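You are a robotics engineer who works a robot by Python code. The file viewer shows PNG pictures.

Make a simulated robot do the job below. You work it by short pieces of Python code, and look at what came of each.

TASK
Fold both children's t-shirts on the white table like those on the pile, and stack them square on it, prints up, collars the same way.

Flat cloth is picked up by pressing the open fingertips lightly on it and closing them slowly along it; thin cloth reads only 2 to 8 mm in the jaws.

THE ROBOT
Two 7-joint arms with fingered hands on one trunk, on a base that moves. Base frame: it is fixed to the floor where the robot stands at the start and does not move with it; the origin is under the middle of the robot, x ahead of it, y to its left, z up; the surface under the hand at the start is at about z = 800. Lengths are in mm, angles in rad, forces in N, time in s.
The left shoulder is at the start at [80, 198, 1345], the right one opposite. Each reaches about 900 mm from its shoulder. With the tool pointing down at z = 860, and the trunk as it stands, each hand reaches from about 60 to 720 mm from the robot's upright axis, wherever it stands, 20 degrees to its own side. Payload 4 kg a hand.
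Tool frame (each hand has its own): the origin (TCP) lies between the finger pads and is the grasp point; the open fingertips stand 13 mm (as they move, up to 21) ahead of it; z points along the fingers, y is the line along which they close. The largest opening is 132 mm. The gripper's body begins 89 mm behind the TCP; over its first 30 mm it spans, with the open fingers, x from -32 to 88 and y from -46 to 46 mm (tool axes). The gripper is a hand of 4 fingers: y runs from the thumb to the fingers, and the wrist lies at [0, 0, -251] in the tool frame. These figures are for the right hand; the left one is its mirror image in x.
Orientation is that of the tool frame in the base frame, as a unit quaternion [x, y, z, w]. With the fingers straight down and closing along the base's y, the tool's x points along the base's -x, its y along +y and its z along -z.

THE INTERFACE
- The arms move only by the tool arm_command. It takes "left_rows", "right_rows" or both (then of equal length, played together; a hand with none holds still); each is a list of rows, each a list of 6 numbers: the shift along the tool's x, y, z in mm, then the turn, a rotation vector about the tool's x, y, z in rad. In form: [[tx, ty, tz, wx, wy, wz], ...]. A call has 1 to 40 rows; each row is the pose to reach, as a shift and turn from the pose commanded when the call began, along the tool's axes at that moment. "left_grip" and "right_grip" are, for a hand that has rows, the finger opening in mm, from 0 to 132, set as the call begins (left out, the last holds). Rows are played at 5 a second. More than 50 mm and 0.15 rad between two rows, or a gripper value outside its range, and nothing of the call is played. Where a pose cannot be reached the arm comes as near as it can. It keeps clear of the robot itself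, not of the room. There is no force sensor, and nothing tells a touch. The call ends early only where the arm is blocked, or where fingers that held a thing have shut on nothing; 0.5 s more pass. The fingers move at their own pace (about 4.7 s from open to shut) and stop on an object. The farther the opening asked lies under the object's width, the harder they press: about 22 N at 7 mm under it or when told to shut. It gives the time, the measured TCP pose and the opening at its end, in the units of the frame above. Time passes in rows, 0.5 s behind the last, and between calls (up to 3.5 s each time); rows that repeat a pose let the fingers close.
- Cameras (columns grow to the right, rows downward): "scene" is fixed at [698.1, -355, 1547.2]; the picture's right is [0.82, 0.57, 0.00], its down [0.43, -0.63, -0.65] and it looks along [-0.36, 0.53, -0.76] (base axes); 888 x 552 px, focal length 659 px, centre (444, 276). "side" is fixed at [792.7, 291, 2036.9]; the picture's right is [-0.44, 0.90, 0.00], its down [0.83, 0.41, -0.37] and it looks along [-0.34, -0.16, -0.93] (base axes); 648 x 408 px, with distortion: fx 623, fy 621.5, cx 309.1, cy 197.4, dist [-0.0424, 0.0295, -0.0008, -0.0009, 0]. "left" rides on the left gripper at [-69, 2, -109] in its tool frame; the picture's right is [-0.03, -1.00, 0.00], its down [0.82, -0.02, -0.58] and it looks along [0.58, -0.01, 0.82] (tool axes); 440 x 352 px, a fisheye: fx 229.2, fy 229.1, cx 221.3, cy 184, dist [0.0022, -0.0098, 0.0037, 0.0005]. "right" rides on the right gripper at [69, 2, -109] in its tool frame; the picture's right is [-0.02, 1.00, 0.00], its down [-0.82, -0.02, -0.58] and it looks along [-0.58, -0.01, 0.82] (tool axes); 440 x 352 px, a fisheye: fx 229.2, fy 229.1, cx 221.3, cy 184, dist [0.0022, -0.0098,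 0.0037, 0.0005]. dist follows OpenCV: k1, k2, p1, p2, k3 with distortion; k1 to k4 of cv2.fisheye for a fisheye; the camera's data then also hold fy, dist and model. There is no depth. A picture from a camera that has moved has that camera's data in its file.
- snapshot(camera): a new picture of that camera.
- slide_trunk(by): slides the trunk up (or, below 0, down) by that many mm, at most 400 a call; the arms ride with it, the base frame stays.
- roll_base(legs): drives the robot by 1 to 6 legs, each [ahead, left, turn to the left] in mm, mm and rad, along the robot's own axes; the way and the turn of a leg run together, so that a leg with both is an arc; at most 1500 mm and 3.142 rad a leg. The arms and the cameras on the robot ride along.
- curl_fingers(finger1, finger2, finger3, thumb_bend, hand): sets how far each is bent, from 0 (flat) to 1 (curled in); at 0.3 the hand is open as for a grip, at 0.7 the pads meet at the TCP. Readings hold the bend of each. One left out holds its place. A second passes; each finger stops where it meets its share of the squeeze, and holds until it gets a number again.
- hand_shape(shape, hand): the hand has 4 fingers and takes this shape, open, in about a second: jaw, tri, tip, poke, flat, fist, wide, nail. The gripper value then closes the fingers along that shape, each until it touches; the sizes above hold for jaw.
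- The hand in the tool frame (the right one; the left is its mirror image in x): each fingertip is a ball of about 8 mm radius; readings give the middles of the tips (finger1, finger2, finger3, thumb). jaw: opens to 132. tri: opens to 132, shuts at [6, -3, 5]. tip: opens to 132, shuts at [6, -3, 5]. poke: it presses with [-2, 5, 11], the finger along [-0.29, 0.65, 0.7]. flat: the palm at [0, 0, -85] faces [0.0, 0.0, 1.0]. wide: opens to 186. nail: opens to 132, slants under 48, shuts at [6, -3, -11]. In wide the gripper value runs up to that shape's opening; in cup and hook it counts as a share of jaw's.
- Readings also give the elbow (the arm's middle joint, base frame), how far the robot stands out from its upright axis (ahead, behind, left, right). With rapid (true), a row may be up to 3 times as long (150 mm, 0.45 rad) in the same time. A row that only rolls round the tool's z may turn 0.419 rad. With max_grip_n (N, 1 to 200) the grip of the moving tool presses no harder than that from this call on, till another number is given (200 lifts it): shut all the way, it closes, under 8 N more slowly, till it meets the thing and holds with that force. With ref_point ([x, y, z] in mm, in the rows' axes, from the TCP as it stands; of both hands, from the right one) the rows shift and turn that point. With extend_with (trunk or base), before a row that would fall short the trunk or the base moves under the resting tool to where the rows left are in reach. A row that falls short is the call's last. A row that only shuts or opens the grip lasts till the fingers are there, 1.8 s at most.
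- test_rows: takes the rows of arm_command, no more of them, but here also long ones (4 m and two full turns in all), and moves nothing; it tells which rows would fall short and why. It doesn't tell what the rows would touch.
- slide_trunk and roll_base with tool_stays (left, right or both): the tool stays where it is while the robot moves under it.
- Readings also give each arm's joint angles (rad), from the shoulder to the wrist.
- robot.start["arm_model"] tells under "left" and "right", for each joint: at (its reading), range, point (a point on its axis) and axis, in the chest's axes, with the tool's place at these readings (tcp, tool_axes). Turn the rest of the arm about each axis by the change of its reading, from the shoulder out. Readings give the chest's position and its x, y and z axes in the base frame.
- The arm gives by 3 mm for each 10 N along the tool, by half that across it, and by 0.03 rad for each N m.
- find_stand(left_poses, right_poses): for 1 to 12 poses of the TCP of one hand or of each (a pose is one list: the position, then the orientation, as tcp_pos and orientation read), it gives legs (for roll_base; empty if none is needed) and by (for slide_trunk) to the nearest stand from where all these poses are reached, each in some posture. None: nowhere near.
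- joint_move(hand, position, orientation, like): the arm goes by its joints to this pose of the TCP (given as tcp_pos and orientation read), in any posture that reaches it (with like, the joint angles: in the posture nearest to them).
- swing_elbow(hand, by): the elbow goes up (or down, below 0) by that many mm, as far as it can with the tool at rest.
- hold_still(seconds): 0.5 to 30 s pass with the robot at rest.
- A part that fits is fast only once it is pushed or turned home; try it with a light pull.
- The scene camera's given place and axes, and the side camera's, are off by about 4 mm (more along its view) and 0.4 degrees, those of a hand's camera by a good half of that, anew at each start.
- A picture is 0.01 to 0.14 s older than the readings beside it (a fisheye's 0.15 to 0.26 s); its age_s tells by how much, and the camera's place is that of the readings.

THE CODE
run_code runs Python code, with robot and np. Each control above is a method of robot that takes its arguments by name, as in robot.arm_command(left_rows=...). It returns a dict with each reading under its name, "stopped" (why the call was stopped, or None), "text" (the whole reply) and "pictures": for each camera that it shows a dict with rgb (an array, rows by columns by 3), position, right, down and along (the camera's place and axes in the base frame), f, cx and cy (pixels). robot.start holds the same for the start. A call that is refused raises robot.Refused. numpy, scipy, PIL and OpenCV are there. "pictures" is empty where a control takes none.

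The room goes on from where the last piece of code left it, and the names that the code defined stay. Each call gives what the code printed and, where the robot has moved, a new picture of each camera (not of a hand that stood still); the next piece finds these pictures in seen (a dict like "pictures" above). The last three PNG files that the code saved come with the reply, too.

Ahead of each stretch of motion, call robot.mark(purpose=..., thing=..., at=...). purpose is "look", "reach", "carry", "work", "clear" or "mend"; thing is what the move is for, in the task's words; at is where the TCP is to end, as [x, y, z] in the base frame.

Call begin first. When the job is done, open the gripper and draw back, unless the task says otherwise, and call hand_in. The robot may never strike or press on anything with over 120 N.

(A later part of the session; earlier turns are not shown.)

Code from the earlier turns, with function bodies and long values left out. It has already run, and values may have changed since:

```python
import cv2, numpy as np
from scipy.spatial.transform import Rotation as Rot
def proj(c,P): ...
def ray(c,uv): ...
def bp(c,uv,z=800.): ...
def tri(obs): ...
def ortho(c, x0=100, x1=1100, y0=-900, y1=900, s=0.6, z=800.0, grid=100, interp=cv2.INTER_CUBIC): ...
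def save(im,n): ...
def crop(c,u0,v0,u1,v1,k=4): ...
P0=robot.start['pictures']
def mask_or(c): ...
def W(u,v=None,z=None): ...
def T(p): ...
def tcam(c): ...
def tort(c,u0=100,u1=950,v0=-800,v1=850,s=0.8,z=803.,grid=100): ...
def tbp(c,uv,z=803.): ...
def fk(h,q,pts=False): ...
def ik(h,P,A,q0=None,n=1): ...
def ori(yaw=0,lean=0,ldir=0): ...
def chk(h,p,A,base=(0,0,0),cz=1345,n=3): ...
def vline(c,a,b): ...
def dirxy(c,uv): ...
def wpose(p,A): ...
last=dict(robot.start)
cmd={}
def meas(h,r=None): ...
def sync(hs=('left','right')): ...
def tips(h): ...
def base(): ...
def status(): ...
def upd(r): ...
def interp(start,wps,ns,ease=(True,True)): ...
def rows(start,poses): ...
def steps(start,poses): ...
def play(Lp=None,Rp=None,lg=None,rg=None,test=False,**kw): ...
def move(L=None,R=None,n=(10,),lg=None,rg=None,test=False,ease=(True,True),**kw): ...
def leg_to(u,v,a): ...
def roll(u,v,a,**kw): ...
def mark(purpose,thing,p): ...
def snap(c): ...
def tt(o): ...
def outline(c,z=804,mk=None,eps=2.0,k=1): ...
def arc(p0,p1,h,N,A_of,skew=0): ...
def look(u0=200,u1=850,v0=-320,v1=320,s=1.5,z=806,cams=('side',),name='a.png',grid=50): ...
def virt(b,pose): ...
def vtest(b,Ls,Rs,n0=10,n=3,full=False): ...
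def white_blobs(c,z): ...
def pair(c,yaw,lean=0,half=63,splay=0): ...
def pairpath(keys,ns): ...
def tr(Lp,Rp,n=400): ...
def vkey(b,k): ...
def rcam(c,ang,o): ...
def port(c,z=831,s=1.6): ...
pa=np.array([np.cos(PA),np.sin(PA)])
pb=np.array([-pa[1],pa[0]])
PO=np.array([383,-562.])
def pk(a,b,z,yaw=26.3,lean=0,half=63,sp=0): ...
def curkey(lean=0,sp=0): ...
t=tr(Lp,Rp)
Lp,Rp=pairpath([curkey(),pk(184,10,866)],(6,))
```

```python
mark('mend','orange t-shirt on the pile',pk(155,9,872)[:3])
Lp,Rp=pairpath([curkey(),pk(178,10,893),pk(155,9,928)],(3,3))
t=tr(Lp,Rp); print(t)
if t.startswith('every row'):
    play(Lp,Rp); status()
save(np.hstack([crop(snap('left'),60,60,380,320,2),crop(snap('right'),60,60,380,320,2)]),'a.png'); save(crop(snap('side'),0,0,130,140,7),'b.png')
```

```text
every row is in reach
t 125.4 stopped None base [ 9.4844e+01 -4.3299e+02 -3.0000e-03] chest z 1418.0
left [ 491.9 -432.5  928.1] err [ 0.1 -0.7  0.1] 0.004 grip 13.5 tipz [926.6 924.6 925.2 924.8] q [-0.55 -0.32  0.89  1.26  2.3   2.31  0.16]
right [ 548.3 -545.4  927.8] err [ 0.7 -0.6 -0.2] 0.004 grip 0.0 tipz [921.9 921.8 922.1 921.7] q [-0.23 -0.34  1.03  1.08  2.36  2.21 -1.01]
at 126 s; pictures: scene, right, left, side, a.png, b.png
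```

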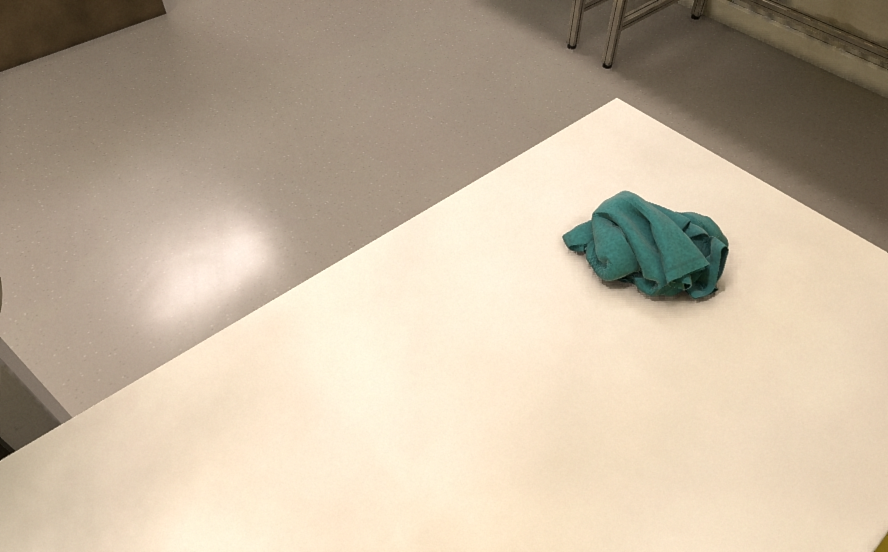

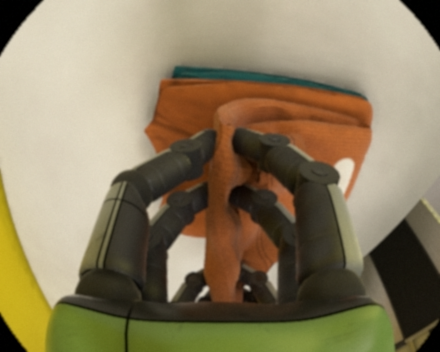

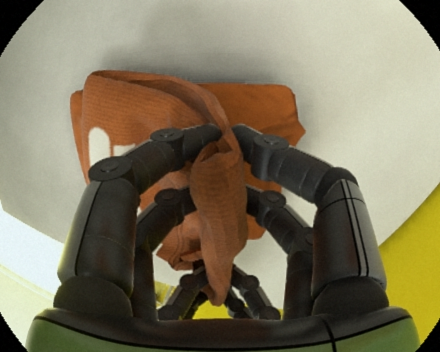

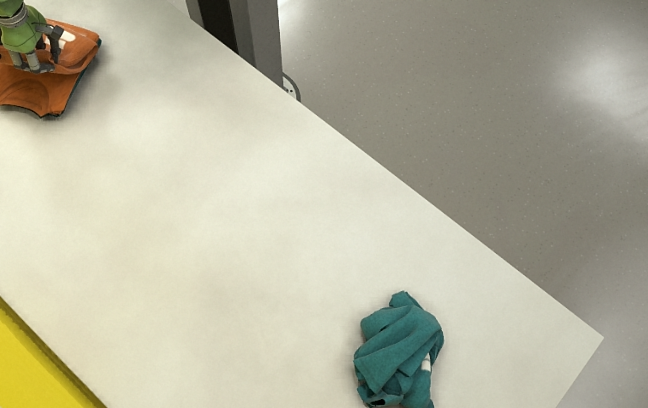

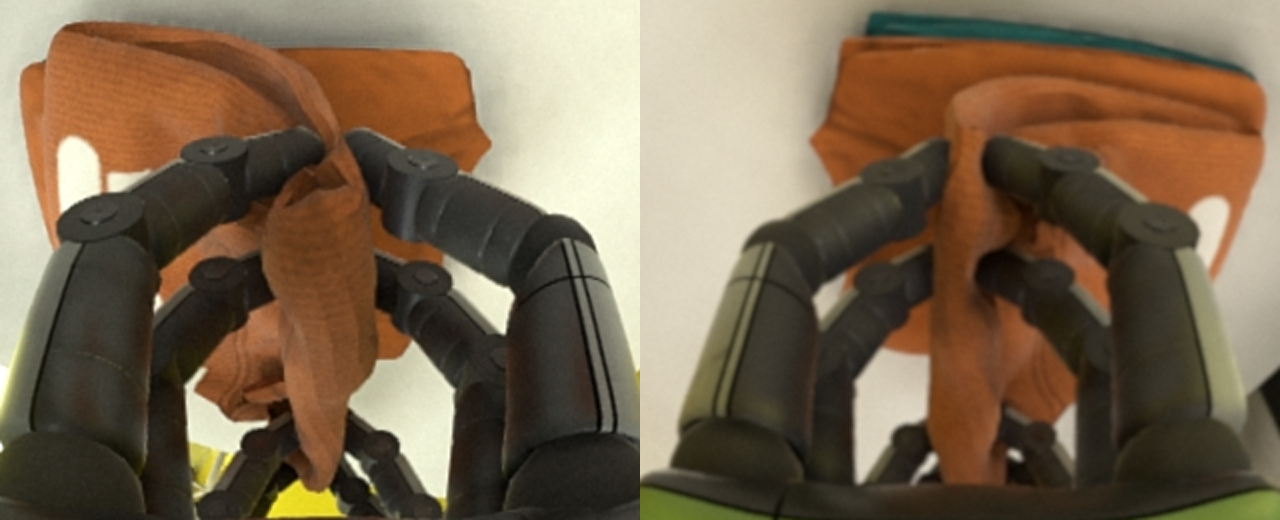

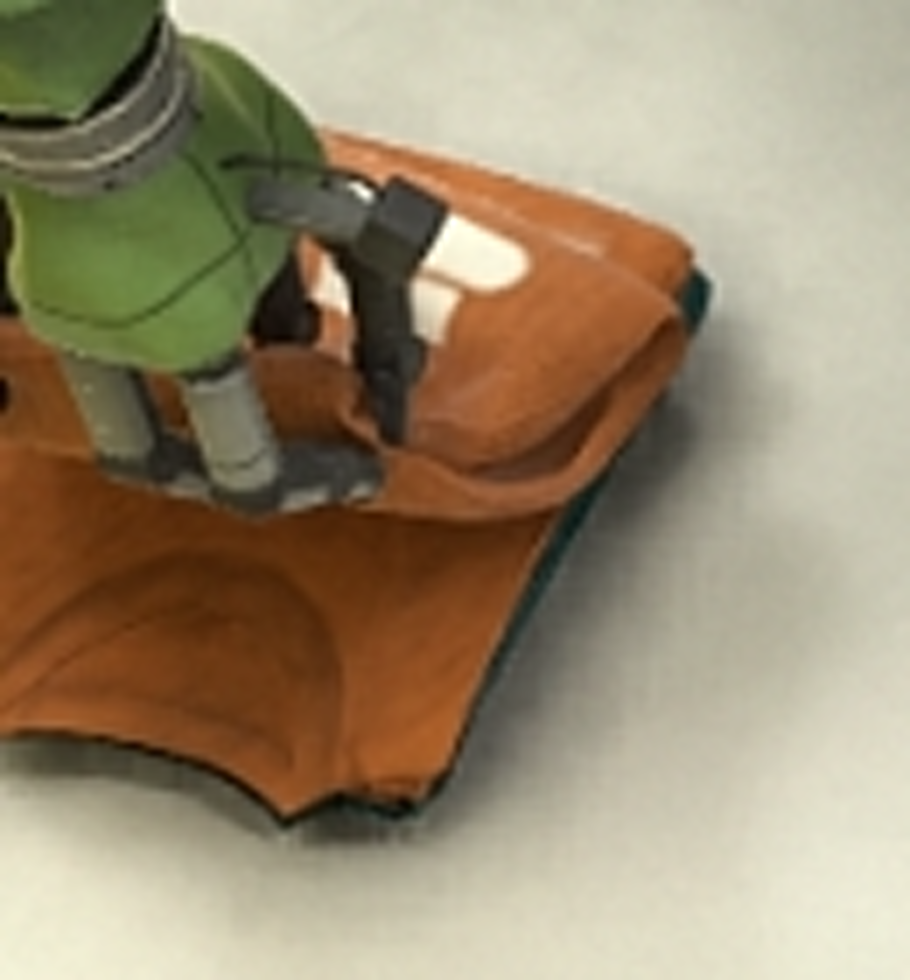

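```python
Lp,Rp=pairpath([curkey(),pk(110,9,972),pk(55,8,1003),pk(-5,6,1012)],(3,3,5))
t=tr(Lp,Rp); print(t)
if t.startswith('every row'):
    play(Lp,Rp); status()
P5={c:snap(c) for c in('left','right','side')}
save(np.hstack([port(P5['left'],840),port(P5['right'],840),port(P5['side'],840)]),'a.png'); save(crop(P5['side'],0,0,130,140,7),'b.png')
```

```text
every row is in reach
t 132.3 stopped None base [ 9.49400e+01 -4.32964e+02 -3.00000e-03] chest z 1421.0
left [ 347.6 -503.  1012. ] err [-0.4 -0.8 -0. ] 0.002 grip 13.5 tipz [1010.6 1008.5 1009.  1008.7] q [-0.99 -0.67  1.28  1.37  2.05  2.63  0.36]
right [ 403.7 -615.9 1011.9] err [-0.1 -0.7 -0.1] 0.004 grip 0.0 tipz [1006.  1005.9 1006.2 1005.8] q [-0.08 -1.04  1.32  1.67  2.13  2.54 -1.4 ]
at 132 s; pictures: scene, right, left, side, a.png, b.png
```

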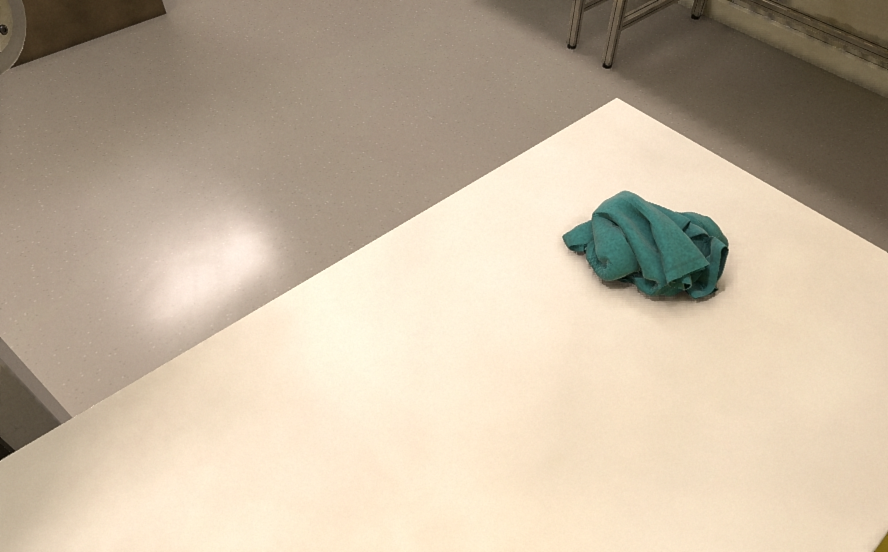

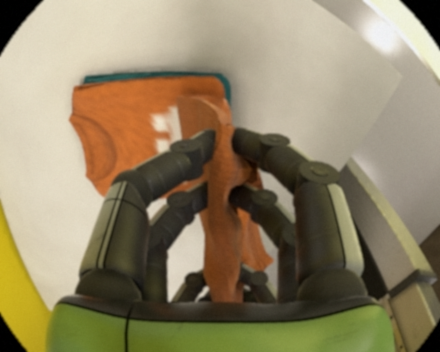

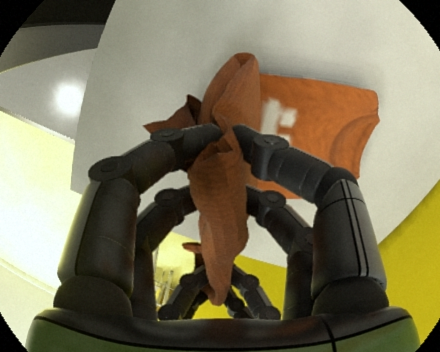

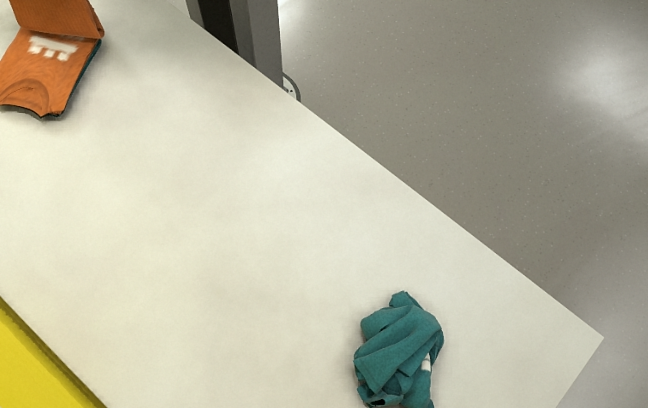

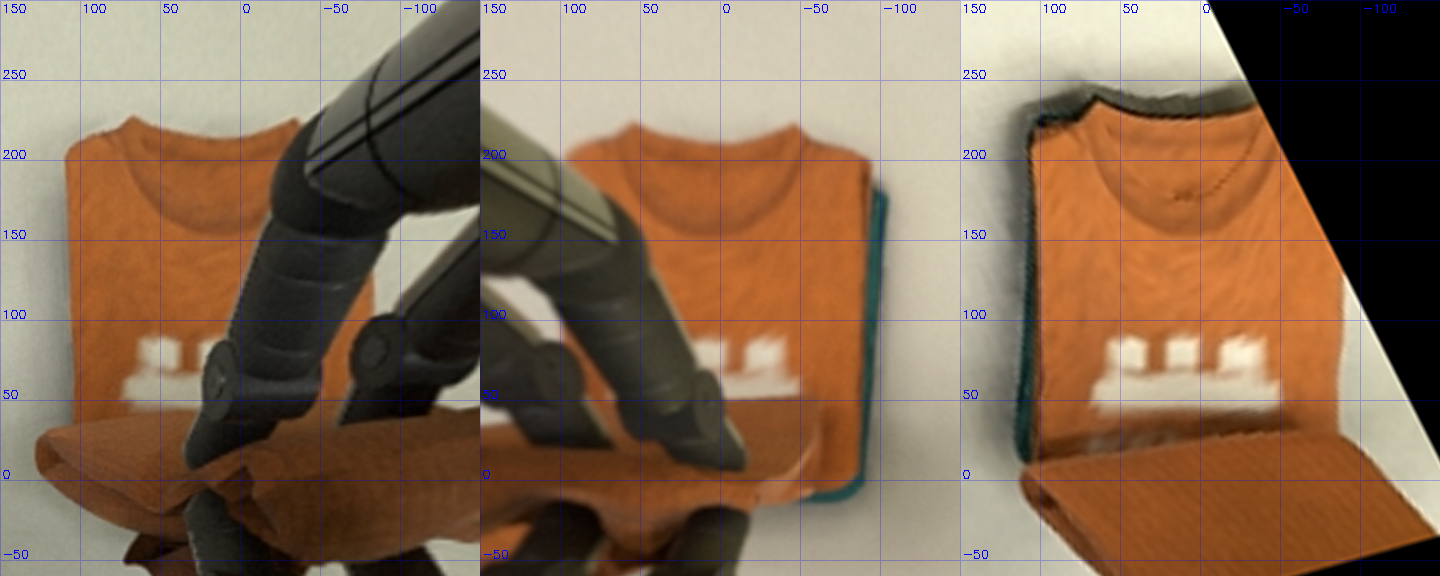

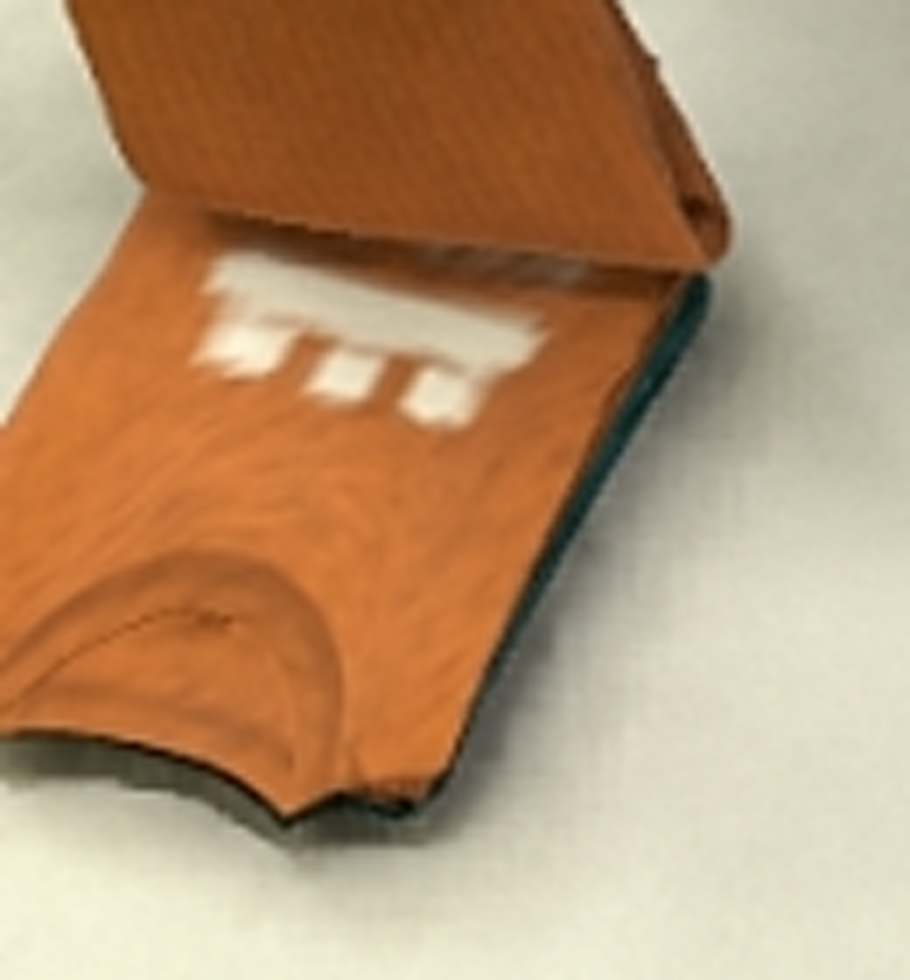

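```python
save(crop(P5['left'],120,40,320,320,4),'a.png'); save(crop(P5['right'],130,60,330,320,4),'b.png')
def pc(p): return np.array([(p[:2]-PO)@pa,(p[:2]-PO)@pb,p[2]]).round(0)
print(pc(tt([(P5['left'],(247,54)),(P5['side'],(102.5,37))])[0]), pc(tt([(P5['right'],(178,101)),(P5['side'],(20,26))])[0]),tt([(P5['left'],(247,54)),(P5['side'],(102.5,37))])[1],tt([(P5['right'],(178,101)),(P5['side'],(20,26))])[1])
```

```text
[ 17. 126. 862.] [ 46. -64. 871.] [array([0.5, 0.7]), array([ 0.4, -0.1])] [array([-0.5, -0.3]), array([ 0.3, -0.2])]
at 132 s; pictures: a.png, b.png
```

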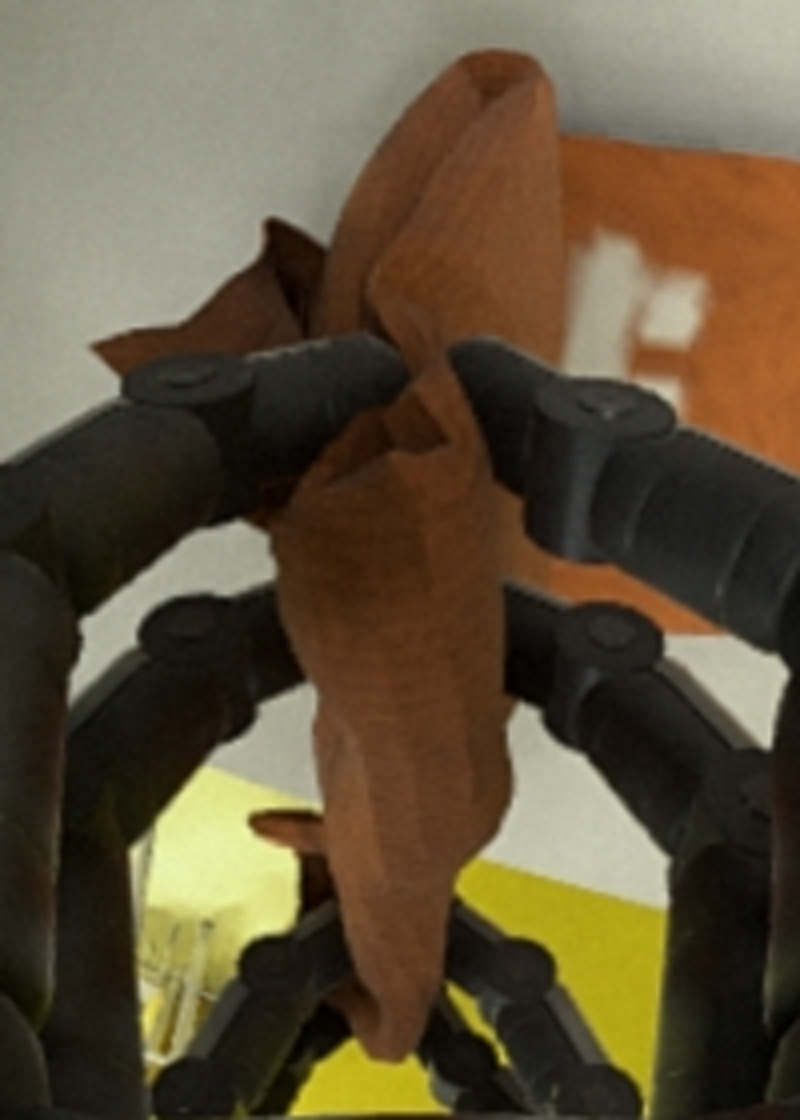

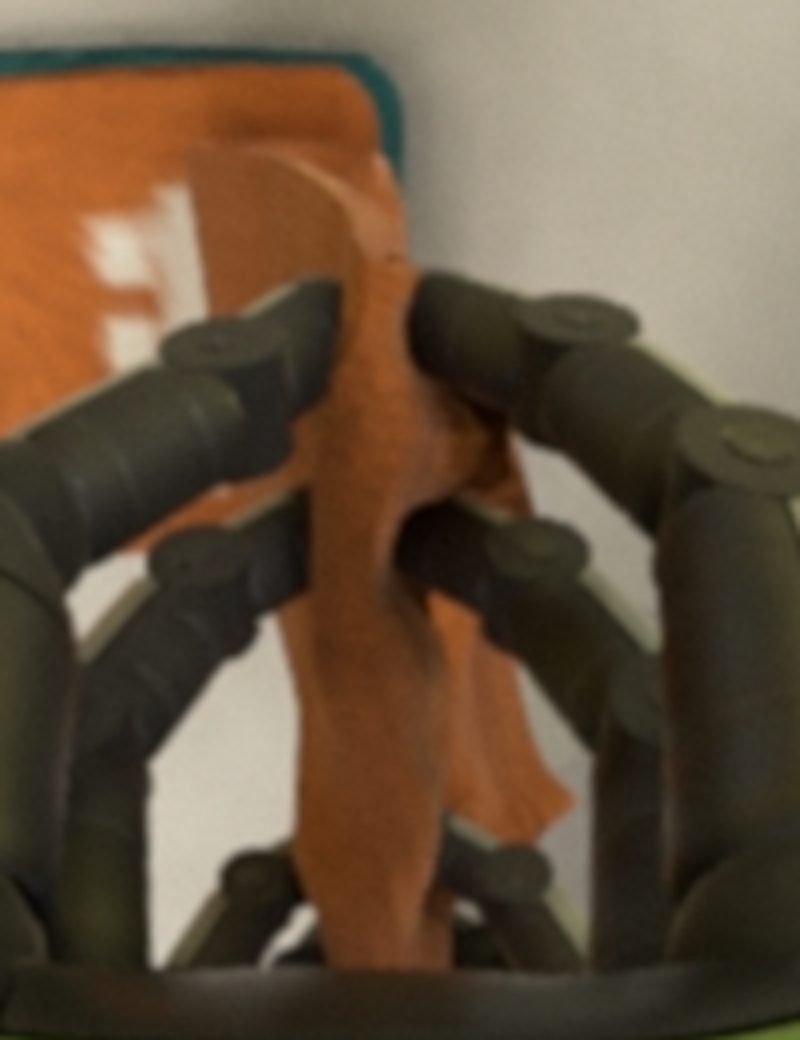

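```python
Lp,Rp=pairpath([curkey(),pk(-24,-16,1008,33),pk(-21,-16,986,33)],(5,3))
L2,R2=pairpath([curkey(),pk(-24,-16,1008,33),pk(-21,-16,986,33),pk(50,-6,966,33,4),pk(103,2,935,32,8),pk(135,7,900,31,12),pk(149,9,878,31,15)],(5,3,4,3,3,3))
t=tr(L2,R2); print(t)
if t.startswith('every row'):
    play(Lp,Rp); status()
P5={c:snap(c) for c in('left','right','side')}
save(np.hstack([port(P5['left'],835),port(P5['right'],835),port(P5['side'],835)]),'a.png')
```

```text
every row is in reach
t 138.1 stopped None base [ 9.49400e+01 -4.32964e+02 -3.00000e-03] chest z 1418.9
left [ 336.7 -534.3  986.2] err [ 0.3 -1.8  0.2] 0.003 grip 13.5 tipz [984.8 982.7 983.2 982.9] q [-1.06 -0.54  1.15  1.34  2.12  2.54  0.62]
right [ 405.  -639.4  985.9] err [-0.  -1.2 -0.1] 0.003 grip 0.0 tipz [980.  979.9 980.2 979.8] q [ 0.02 -1.    1.23  1.67  2.2   2.44 -1.54]
at 138 s; pictures: scene, right, left, side, a.png
```

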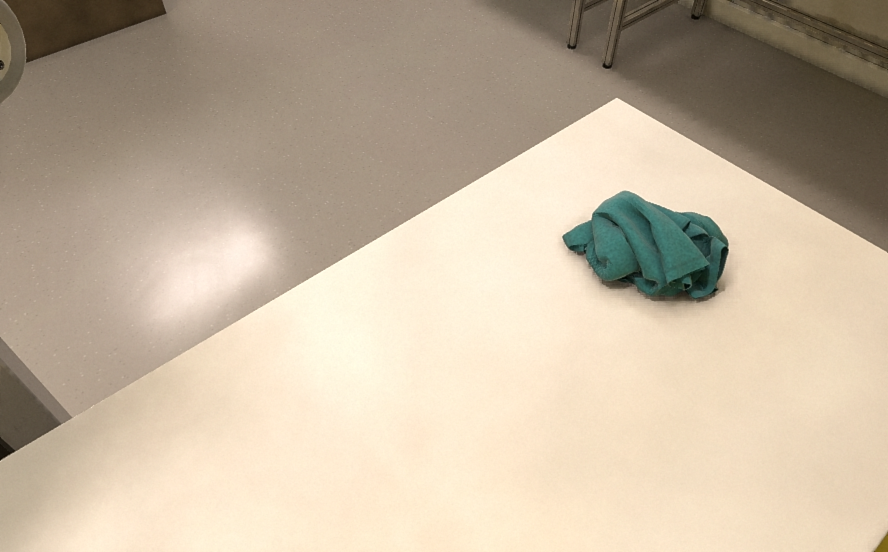

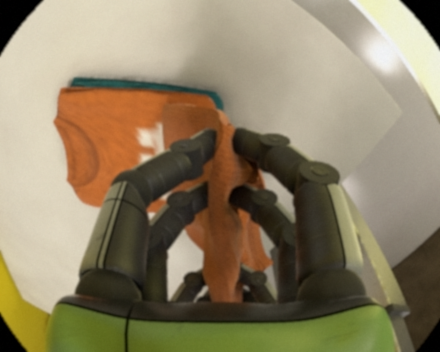

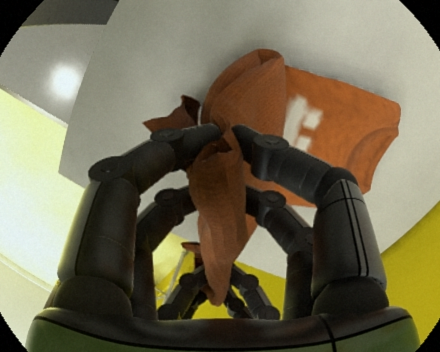

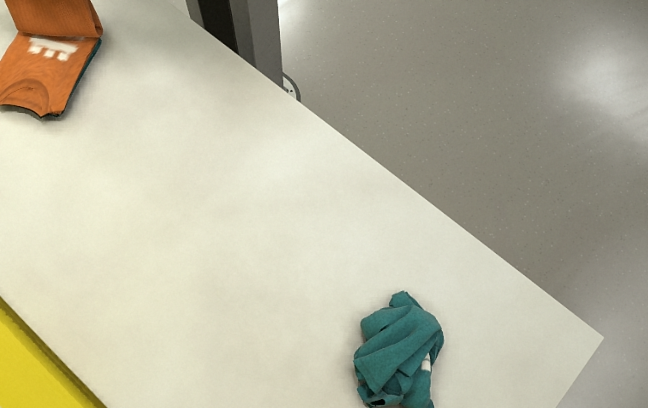

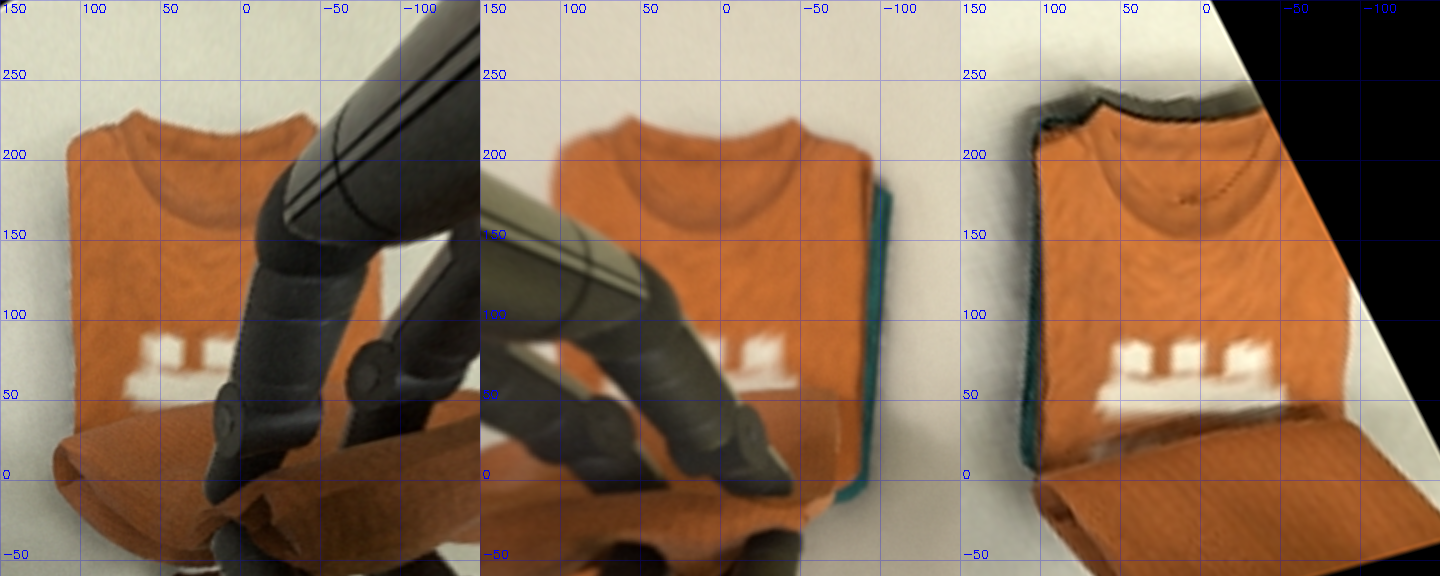

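```python
def pair(c,yaw,lean=0,half=63,splay=0,roll=0):
    d=np.array([-np.sin(np.radians(yaw)),np.cos(np.radians(yaw)),0]); f=np.array([d[1],-d[0],0]); c=np.array(c,float)
    Rr=Rot.from_rotvec(f*np.radians(roll)).as_matrix(); out=[]
    for sg in(1,-1):
        A=Rot.from_rotvec(-sg*f*np.radians(splay)).as_matrix()@ori(yaw)
        A=Rot.from_rotvec(d*np.radians(lean)).as_matrix()@A
        out.append((c+sg*half*(Rr@d),Rr@A))
    return out
def pk(a,b,z,yaw=26.3,lean=0,half=63,sp=0,roll=0): p=PO+a*pa+b*pb; return (p[0],p[1],z,yaw,lean,half,sp,roll)
def curkey(lean=0,sp=0):
    l,r=cmd['left'][0],cmd['right'][0]; d=l-r; c=(l+r)/2
    return (c[0],c[1],c[2],np.degrees(np.arctan2(-d[0],d[1])),lean,np.linalg.norm(d)/2,sp,np.degrees(np.arcsin(d[2]/np.linalg.norm(d))))
Lp,Rp=pairpath([curkey(),pk(-14,2,1022,26,roll=-9)],(7,)); print(Lp[-1][0],Rp[-1][0])
t=tr(Lp,Rp); print(t)
if t.startswith('every row'):
    play(Lp,Rp); status()
P5={c:snap(c) for c in('left','right','side')}
save(np.hstack([port(P5['left'],850),port(P5['right'],850),port(P5['side'],850)]),'a.png')
```

```text
[ 342.18908801 -510.17715088 1012.1446287 ] [ 396.7438209 -622.0309293 1031.8553713]
every row is in reach
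t 140.5 stopped None base [ 9.49400e+01 -4.32964e+02 -3.00000e-03] chest z 1415.4
left [ 342.2 -510.8 1012. ] err [ 0.  -0.6 -0.1] 0.004 grip 13.5 tipz [1007.8 1011.4 1012.1 1005.9] q [-1.   -0.71  1.15  1.61  2.22  2.44  0.53]
right [ 396.7 -623.3 1031.9] err [-0.1 -1.3  0. ] 0.003 grip 0.0 tipz [1028.9 1023.1 1023.5 1028.6] q [-0.22 -1.1   1.31  1.8   1.92  2.59 -1.36]
at 141 s; pictures: scene, right, left, side, a.png
```

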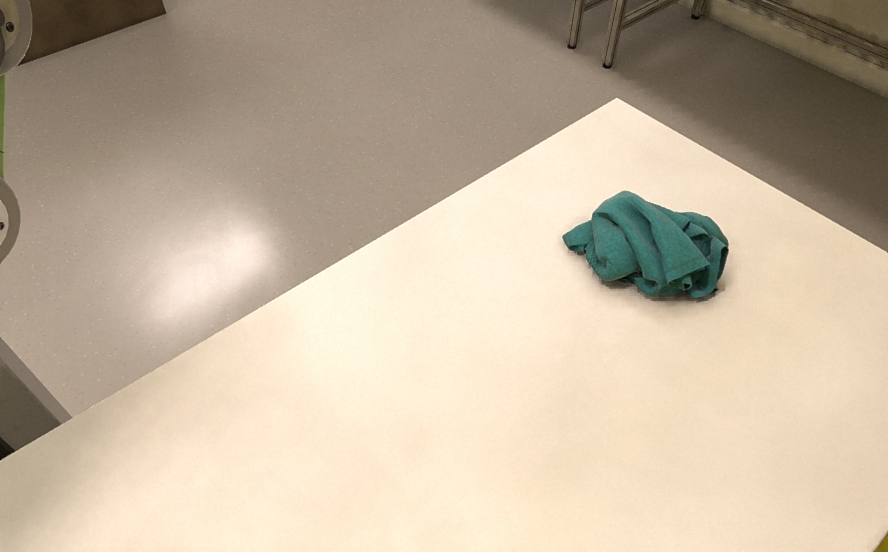

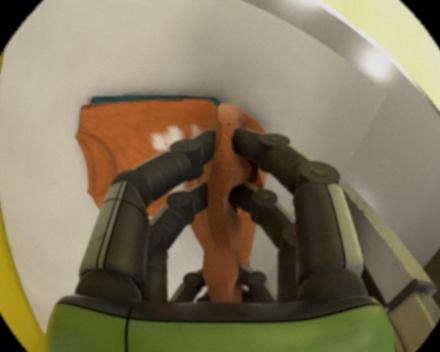

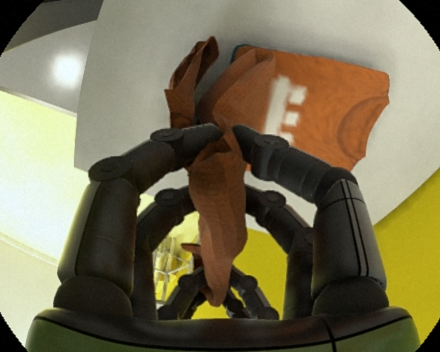

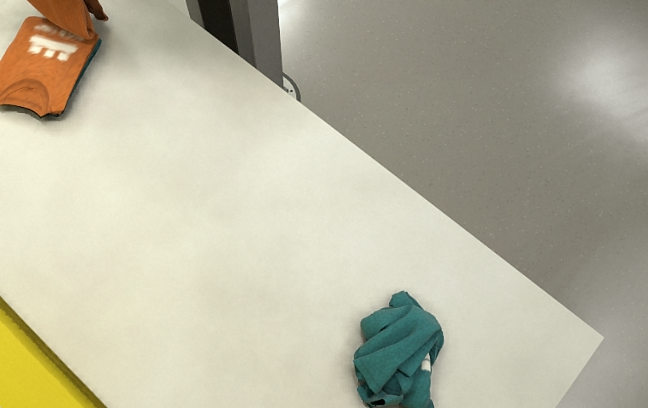

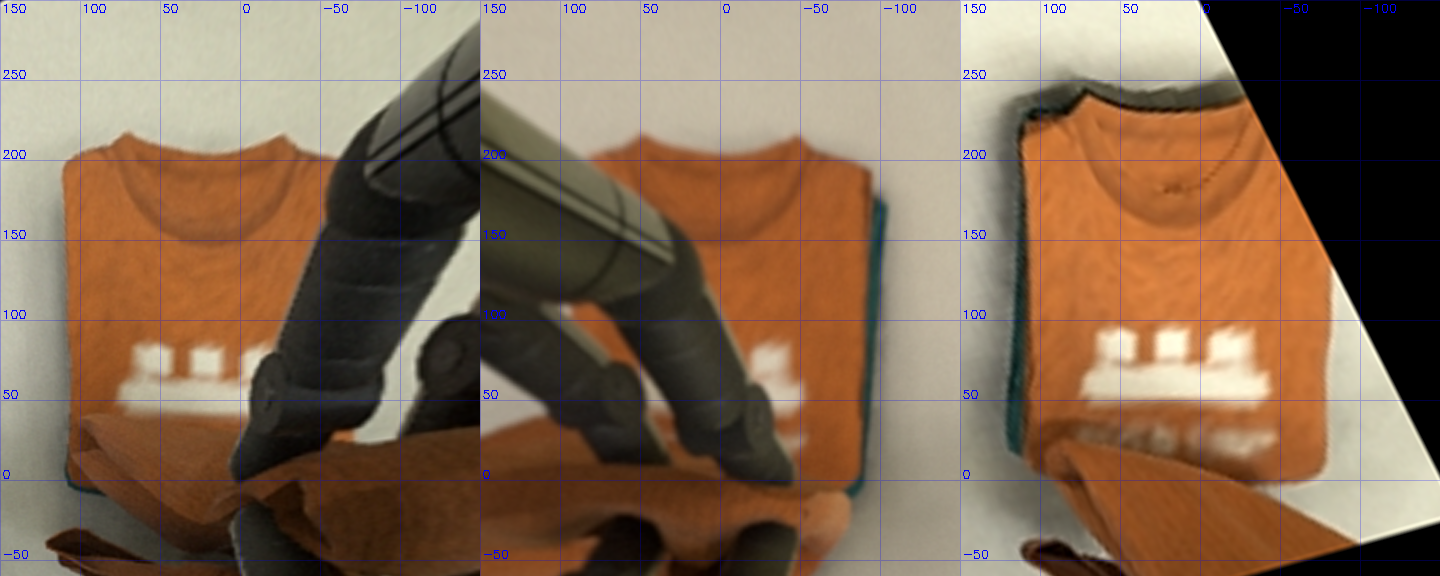

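```python
save(crop(P5['left'],120,20,320,320,3),'a.png'); save(crop(P5['right'],130,60,330,320,4),'b.png'); save(crop(P5['side'],0,0,130,130,7),'c.png')
print(pc(tt([(P5['left'],(274,55)),(P5['side'],(95,39))])[0]),pc(tt([(P5['left'],(214,37)),(P5['side'],(108,19))])[0]))
```

```text
[ 32. 108. 867.] [-29. 119. 867.]
at 141 s; pictures: a.png, b.png, c.png
```

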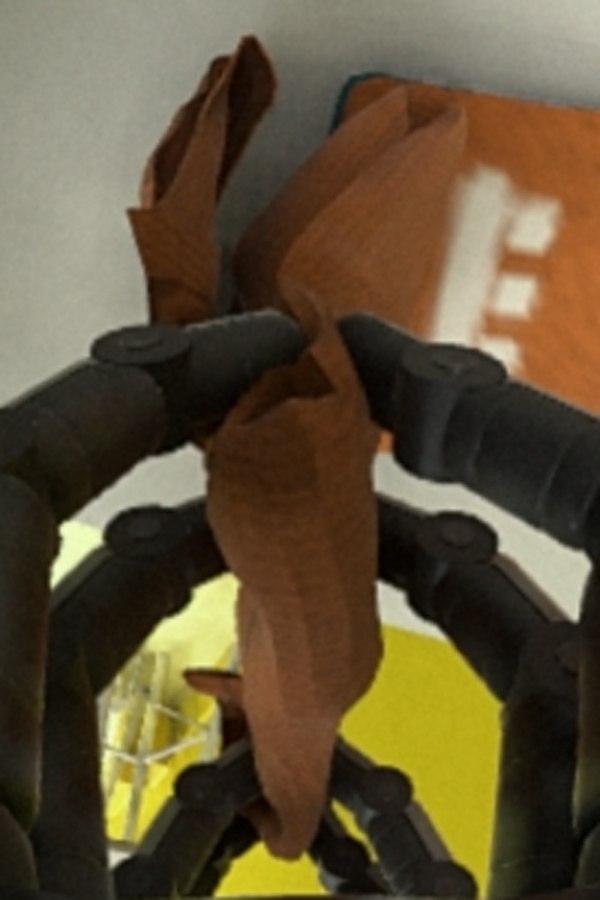

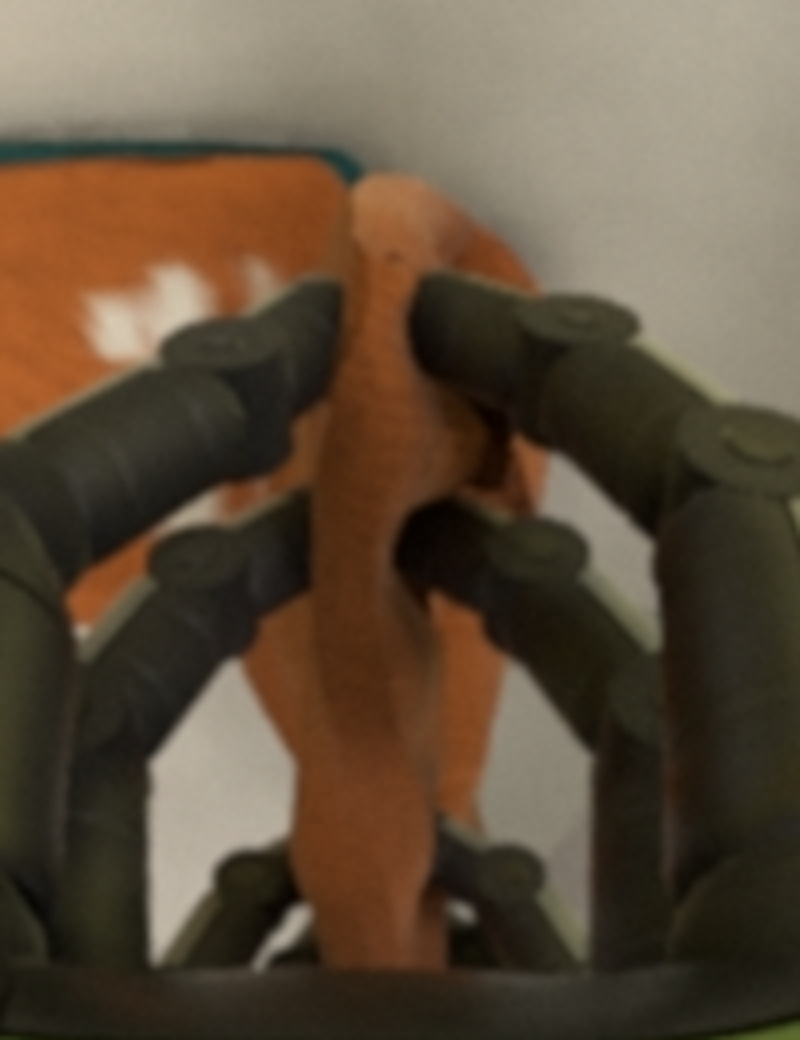

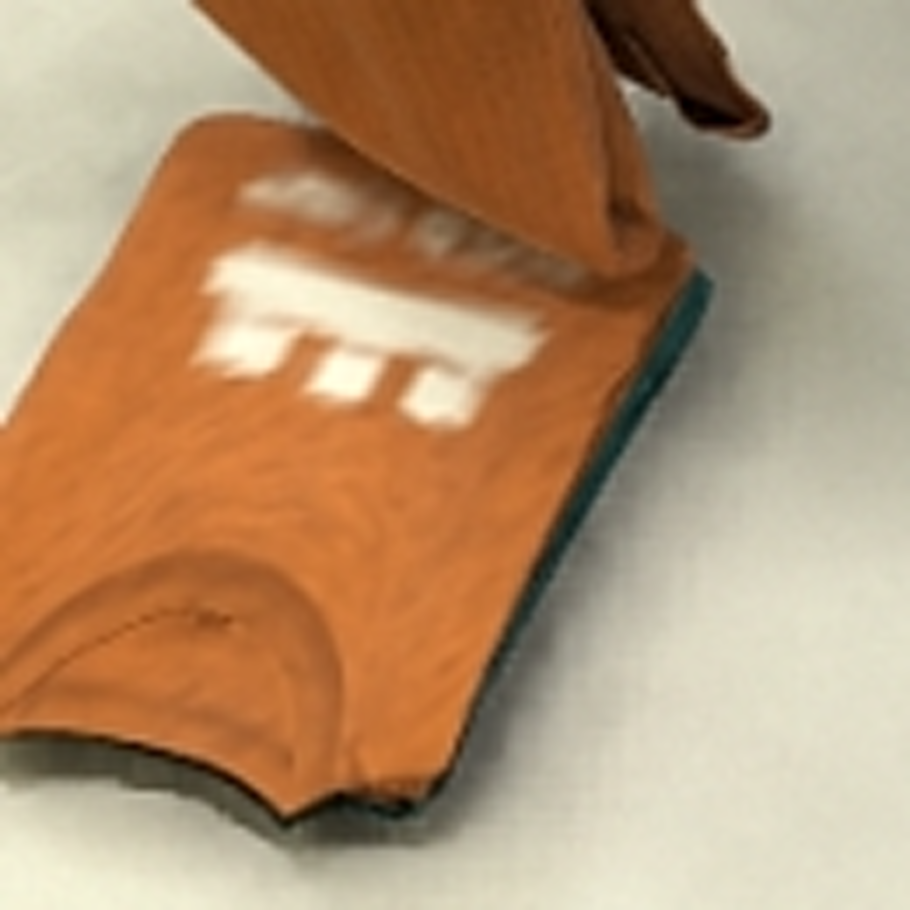

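```python
Lp,Rp=pairpath([curkey(),pk(-12,-12,1005,33,roll=-5),pk(-10,-12,984,33,roll=-5)],(4,3))
t=tr(Lp,Rp); print(t)
if t.startswith('every row'):
    play(Lp,Rp); status()
P5={c:snap(c) for c in('left','right','side')}
save(np.hstack([port(P5['left'],835),port(P5['right'],835),port(P5['side'],835)]),'a.png')
```

```text
every row is in reach
t 144.7 stopped None base [ 9.49400e+01 -4.32964e+02 -3.00000e-03] chest z 1415.4
left [ 344.7 -525.6  978.2] err [-0.1 -1.1 -0.3] 0.003 grip 13.5 tipz [975.3 976.3 977.  973.3] q [-1.03 -0.57  1.05  1.5   2.22  2.42  0.68]
right [ 412.7 -630.7  988.8] err [-0.5 -0.9 -0.7] 0.002 grip 0.0 tipz [984.5 981.2 981.6 984.3] q [-0.1  -0.96  1.17  1.74  2.12  2.44 -1.45]
at 145 s; pictures: scene, right, left, side, a.png
```

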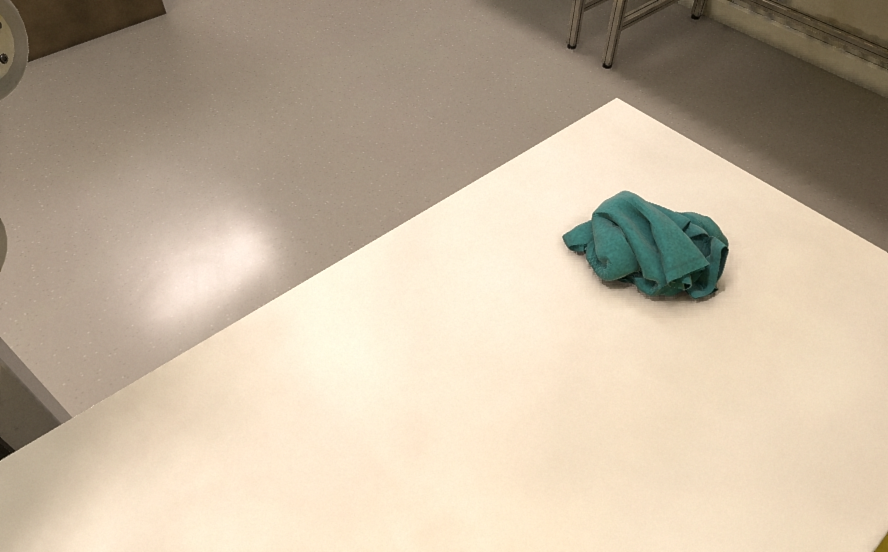

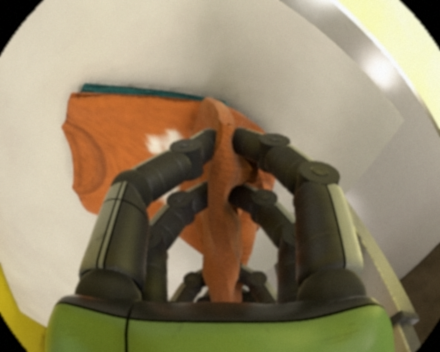

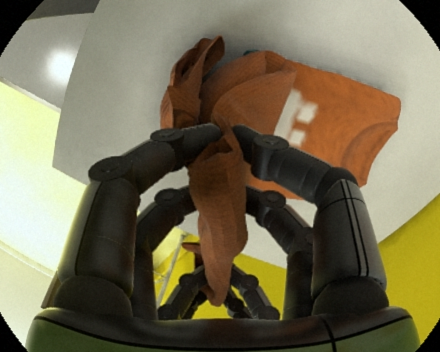

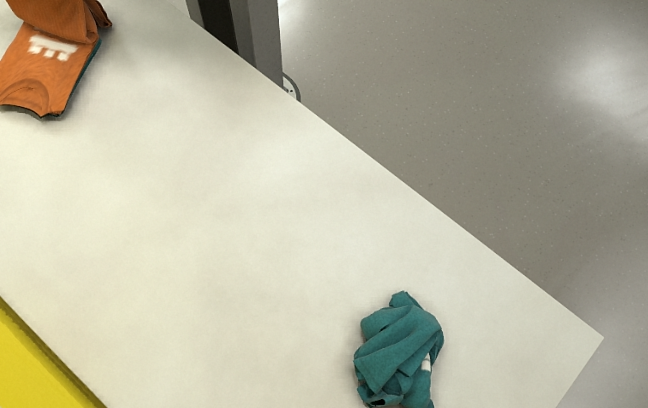

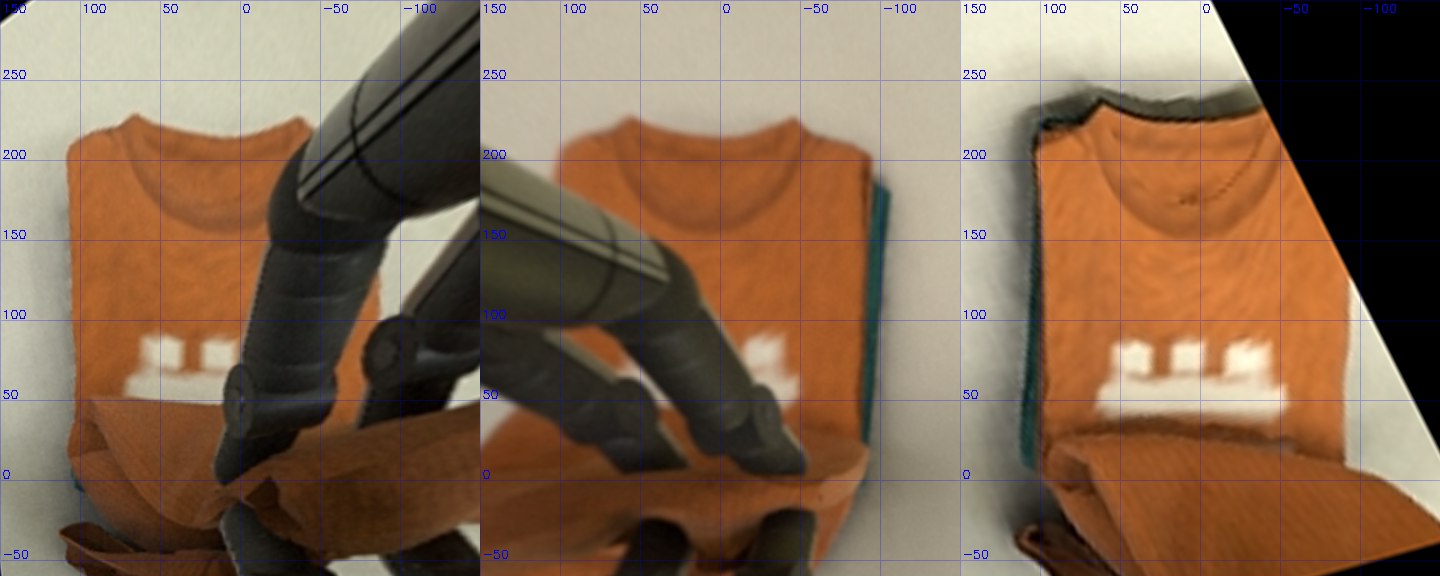

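```python
Lp,Rp=pairpath([curkey(),pk(55,-4,964,32,4,roll=-4),pk(105,3,934,31,8,roll=-2),pk(136,7,900,30,12),pk(149,9,878,30,15)],(4,3,3,3))
t=tr(Lp,Rp); print(t)
if t.startswith('every row'):
    play(Lp,Rp); status()
P5={c:snap(c) for c in('left','right','side')}
def port(c,z=831,s=1.5): return ortho(rcam(c,25,(383,-562)),-100,300,-150,170,s,z,50)
save(np.hstack([port(P5['left'],850),port(P5['right'],850),port(P5['side'],850)]),'a.png'); save(crop(P5['side'],0,0,130,130,7),'c.png')
```

```text
every row is in reach
t 148.4 stopped None base [ 9.49400e+01 -4.32964e+02 -3.00000e-03] chest z 1417.3
left [ 483.2 -437.3  877.9] err [ 0.5 -1.  -0.1] 0.008 grip 12.9 tipz [878.2 876.8 872.7 872.2] q [-0.43 -0.2   0.82  1.02  2.56  2.23  0.19]
right [ 546.5 -546.   878.1] err [ 0.8 -0.5  0.1] 0.003 grip 0.0 tipz [875.4 874.3 870.2 870.8] q [-0.28  0.    0.73  0.87  2.2   2.35 -1.14]
at 149 s; pictures: scene, right, left, side, a.png, c.png
```

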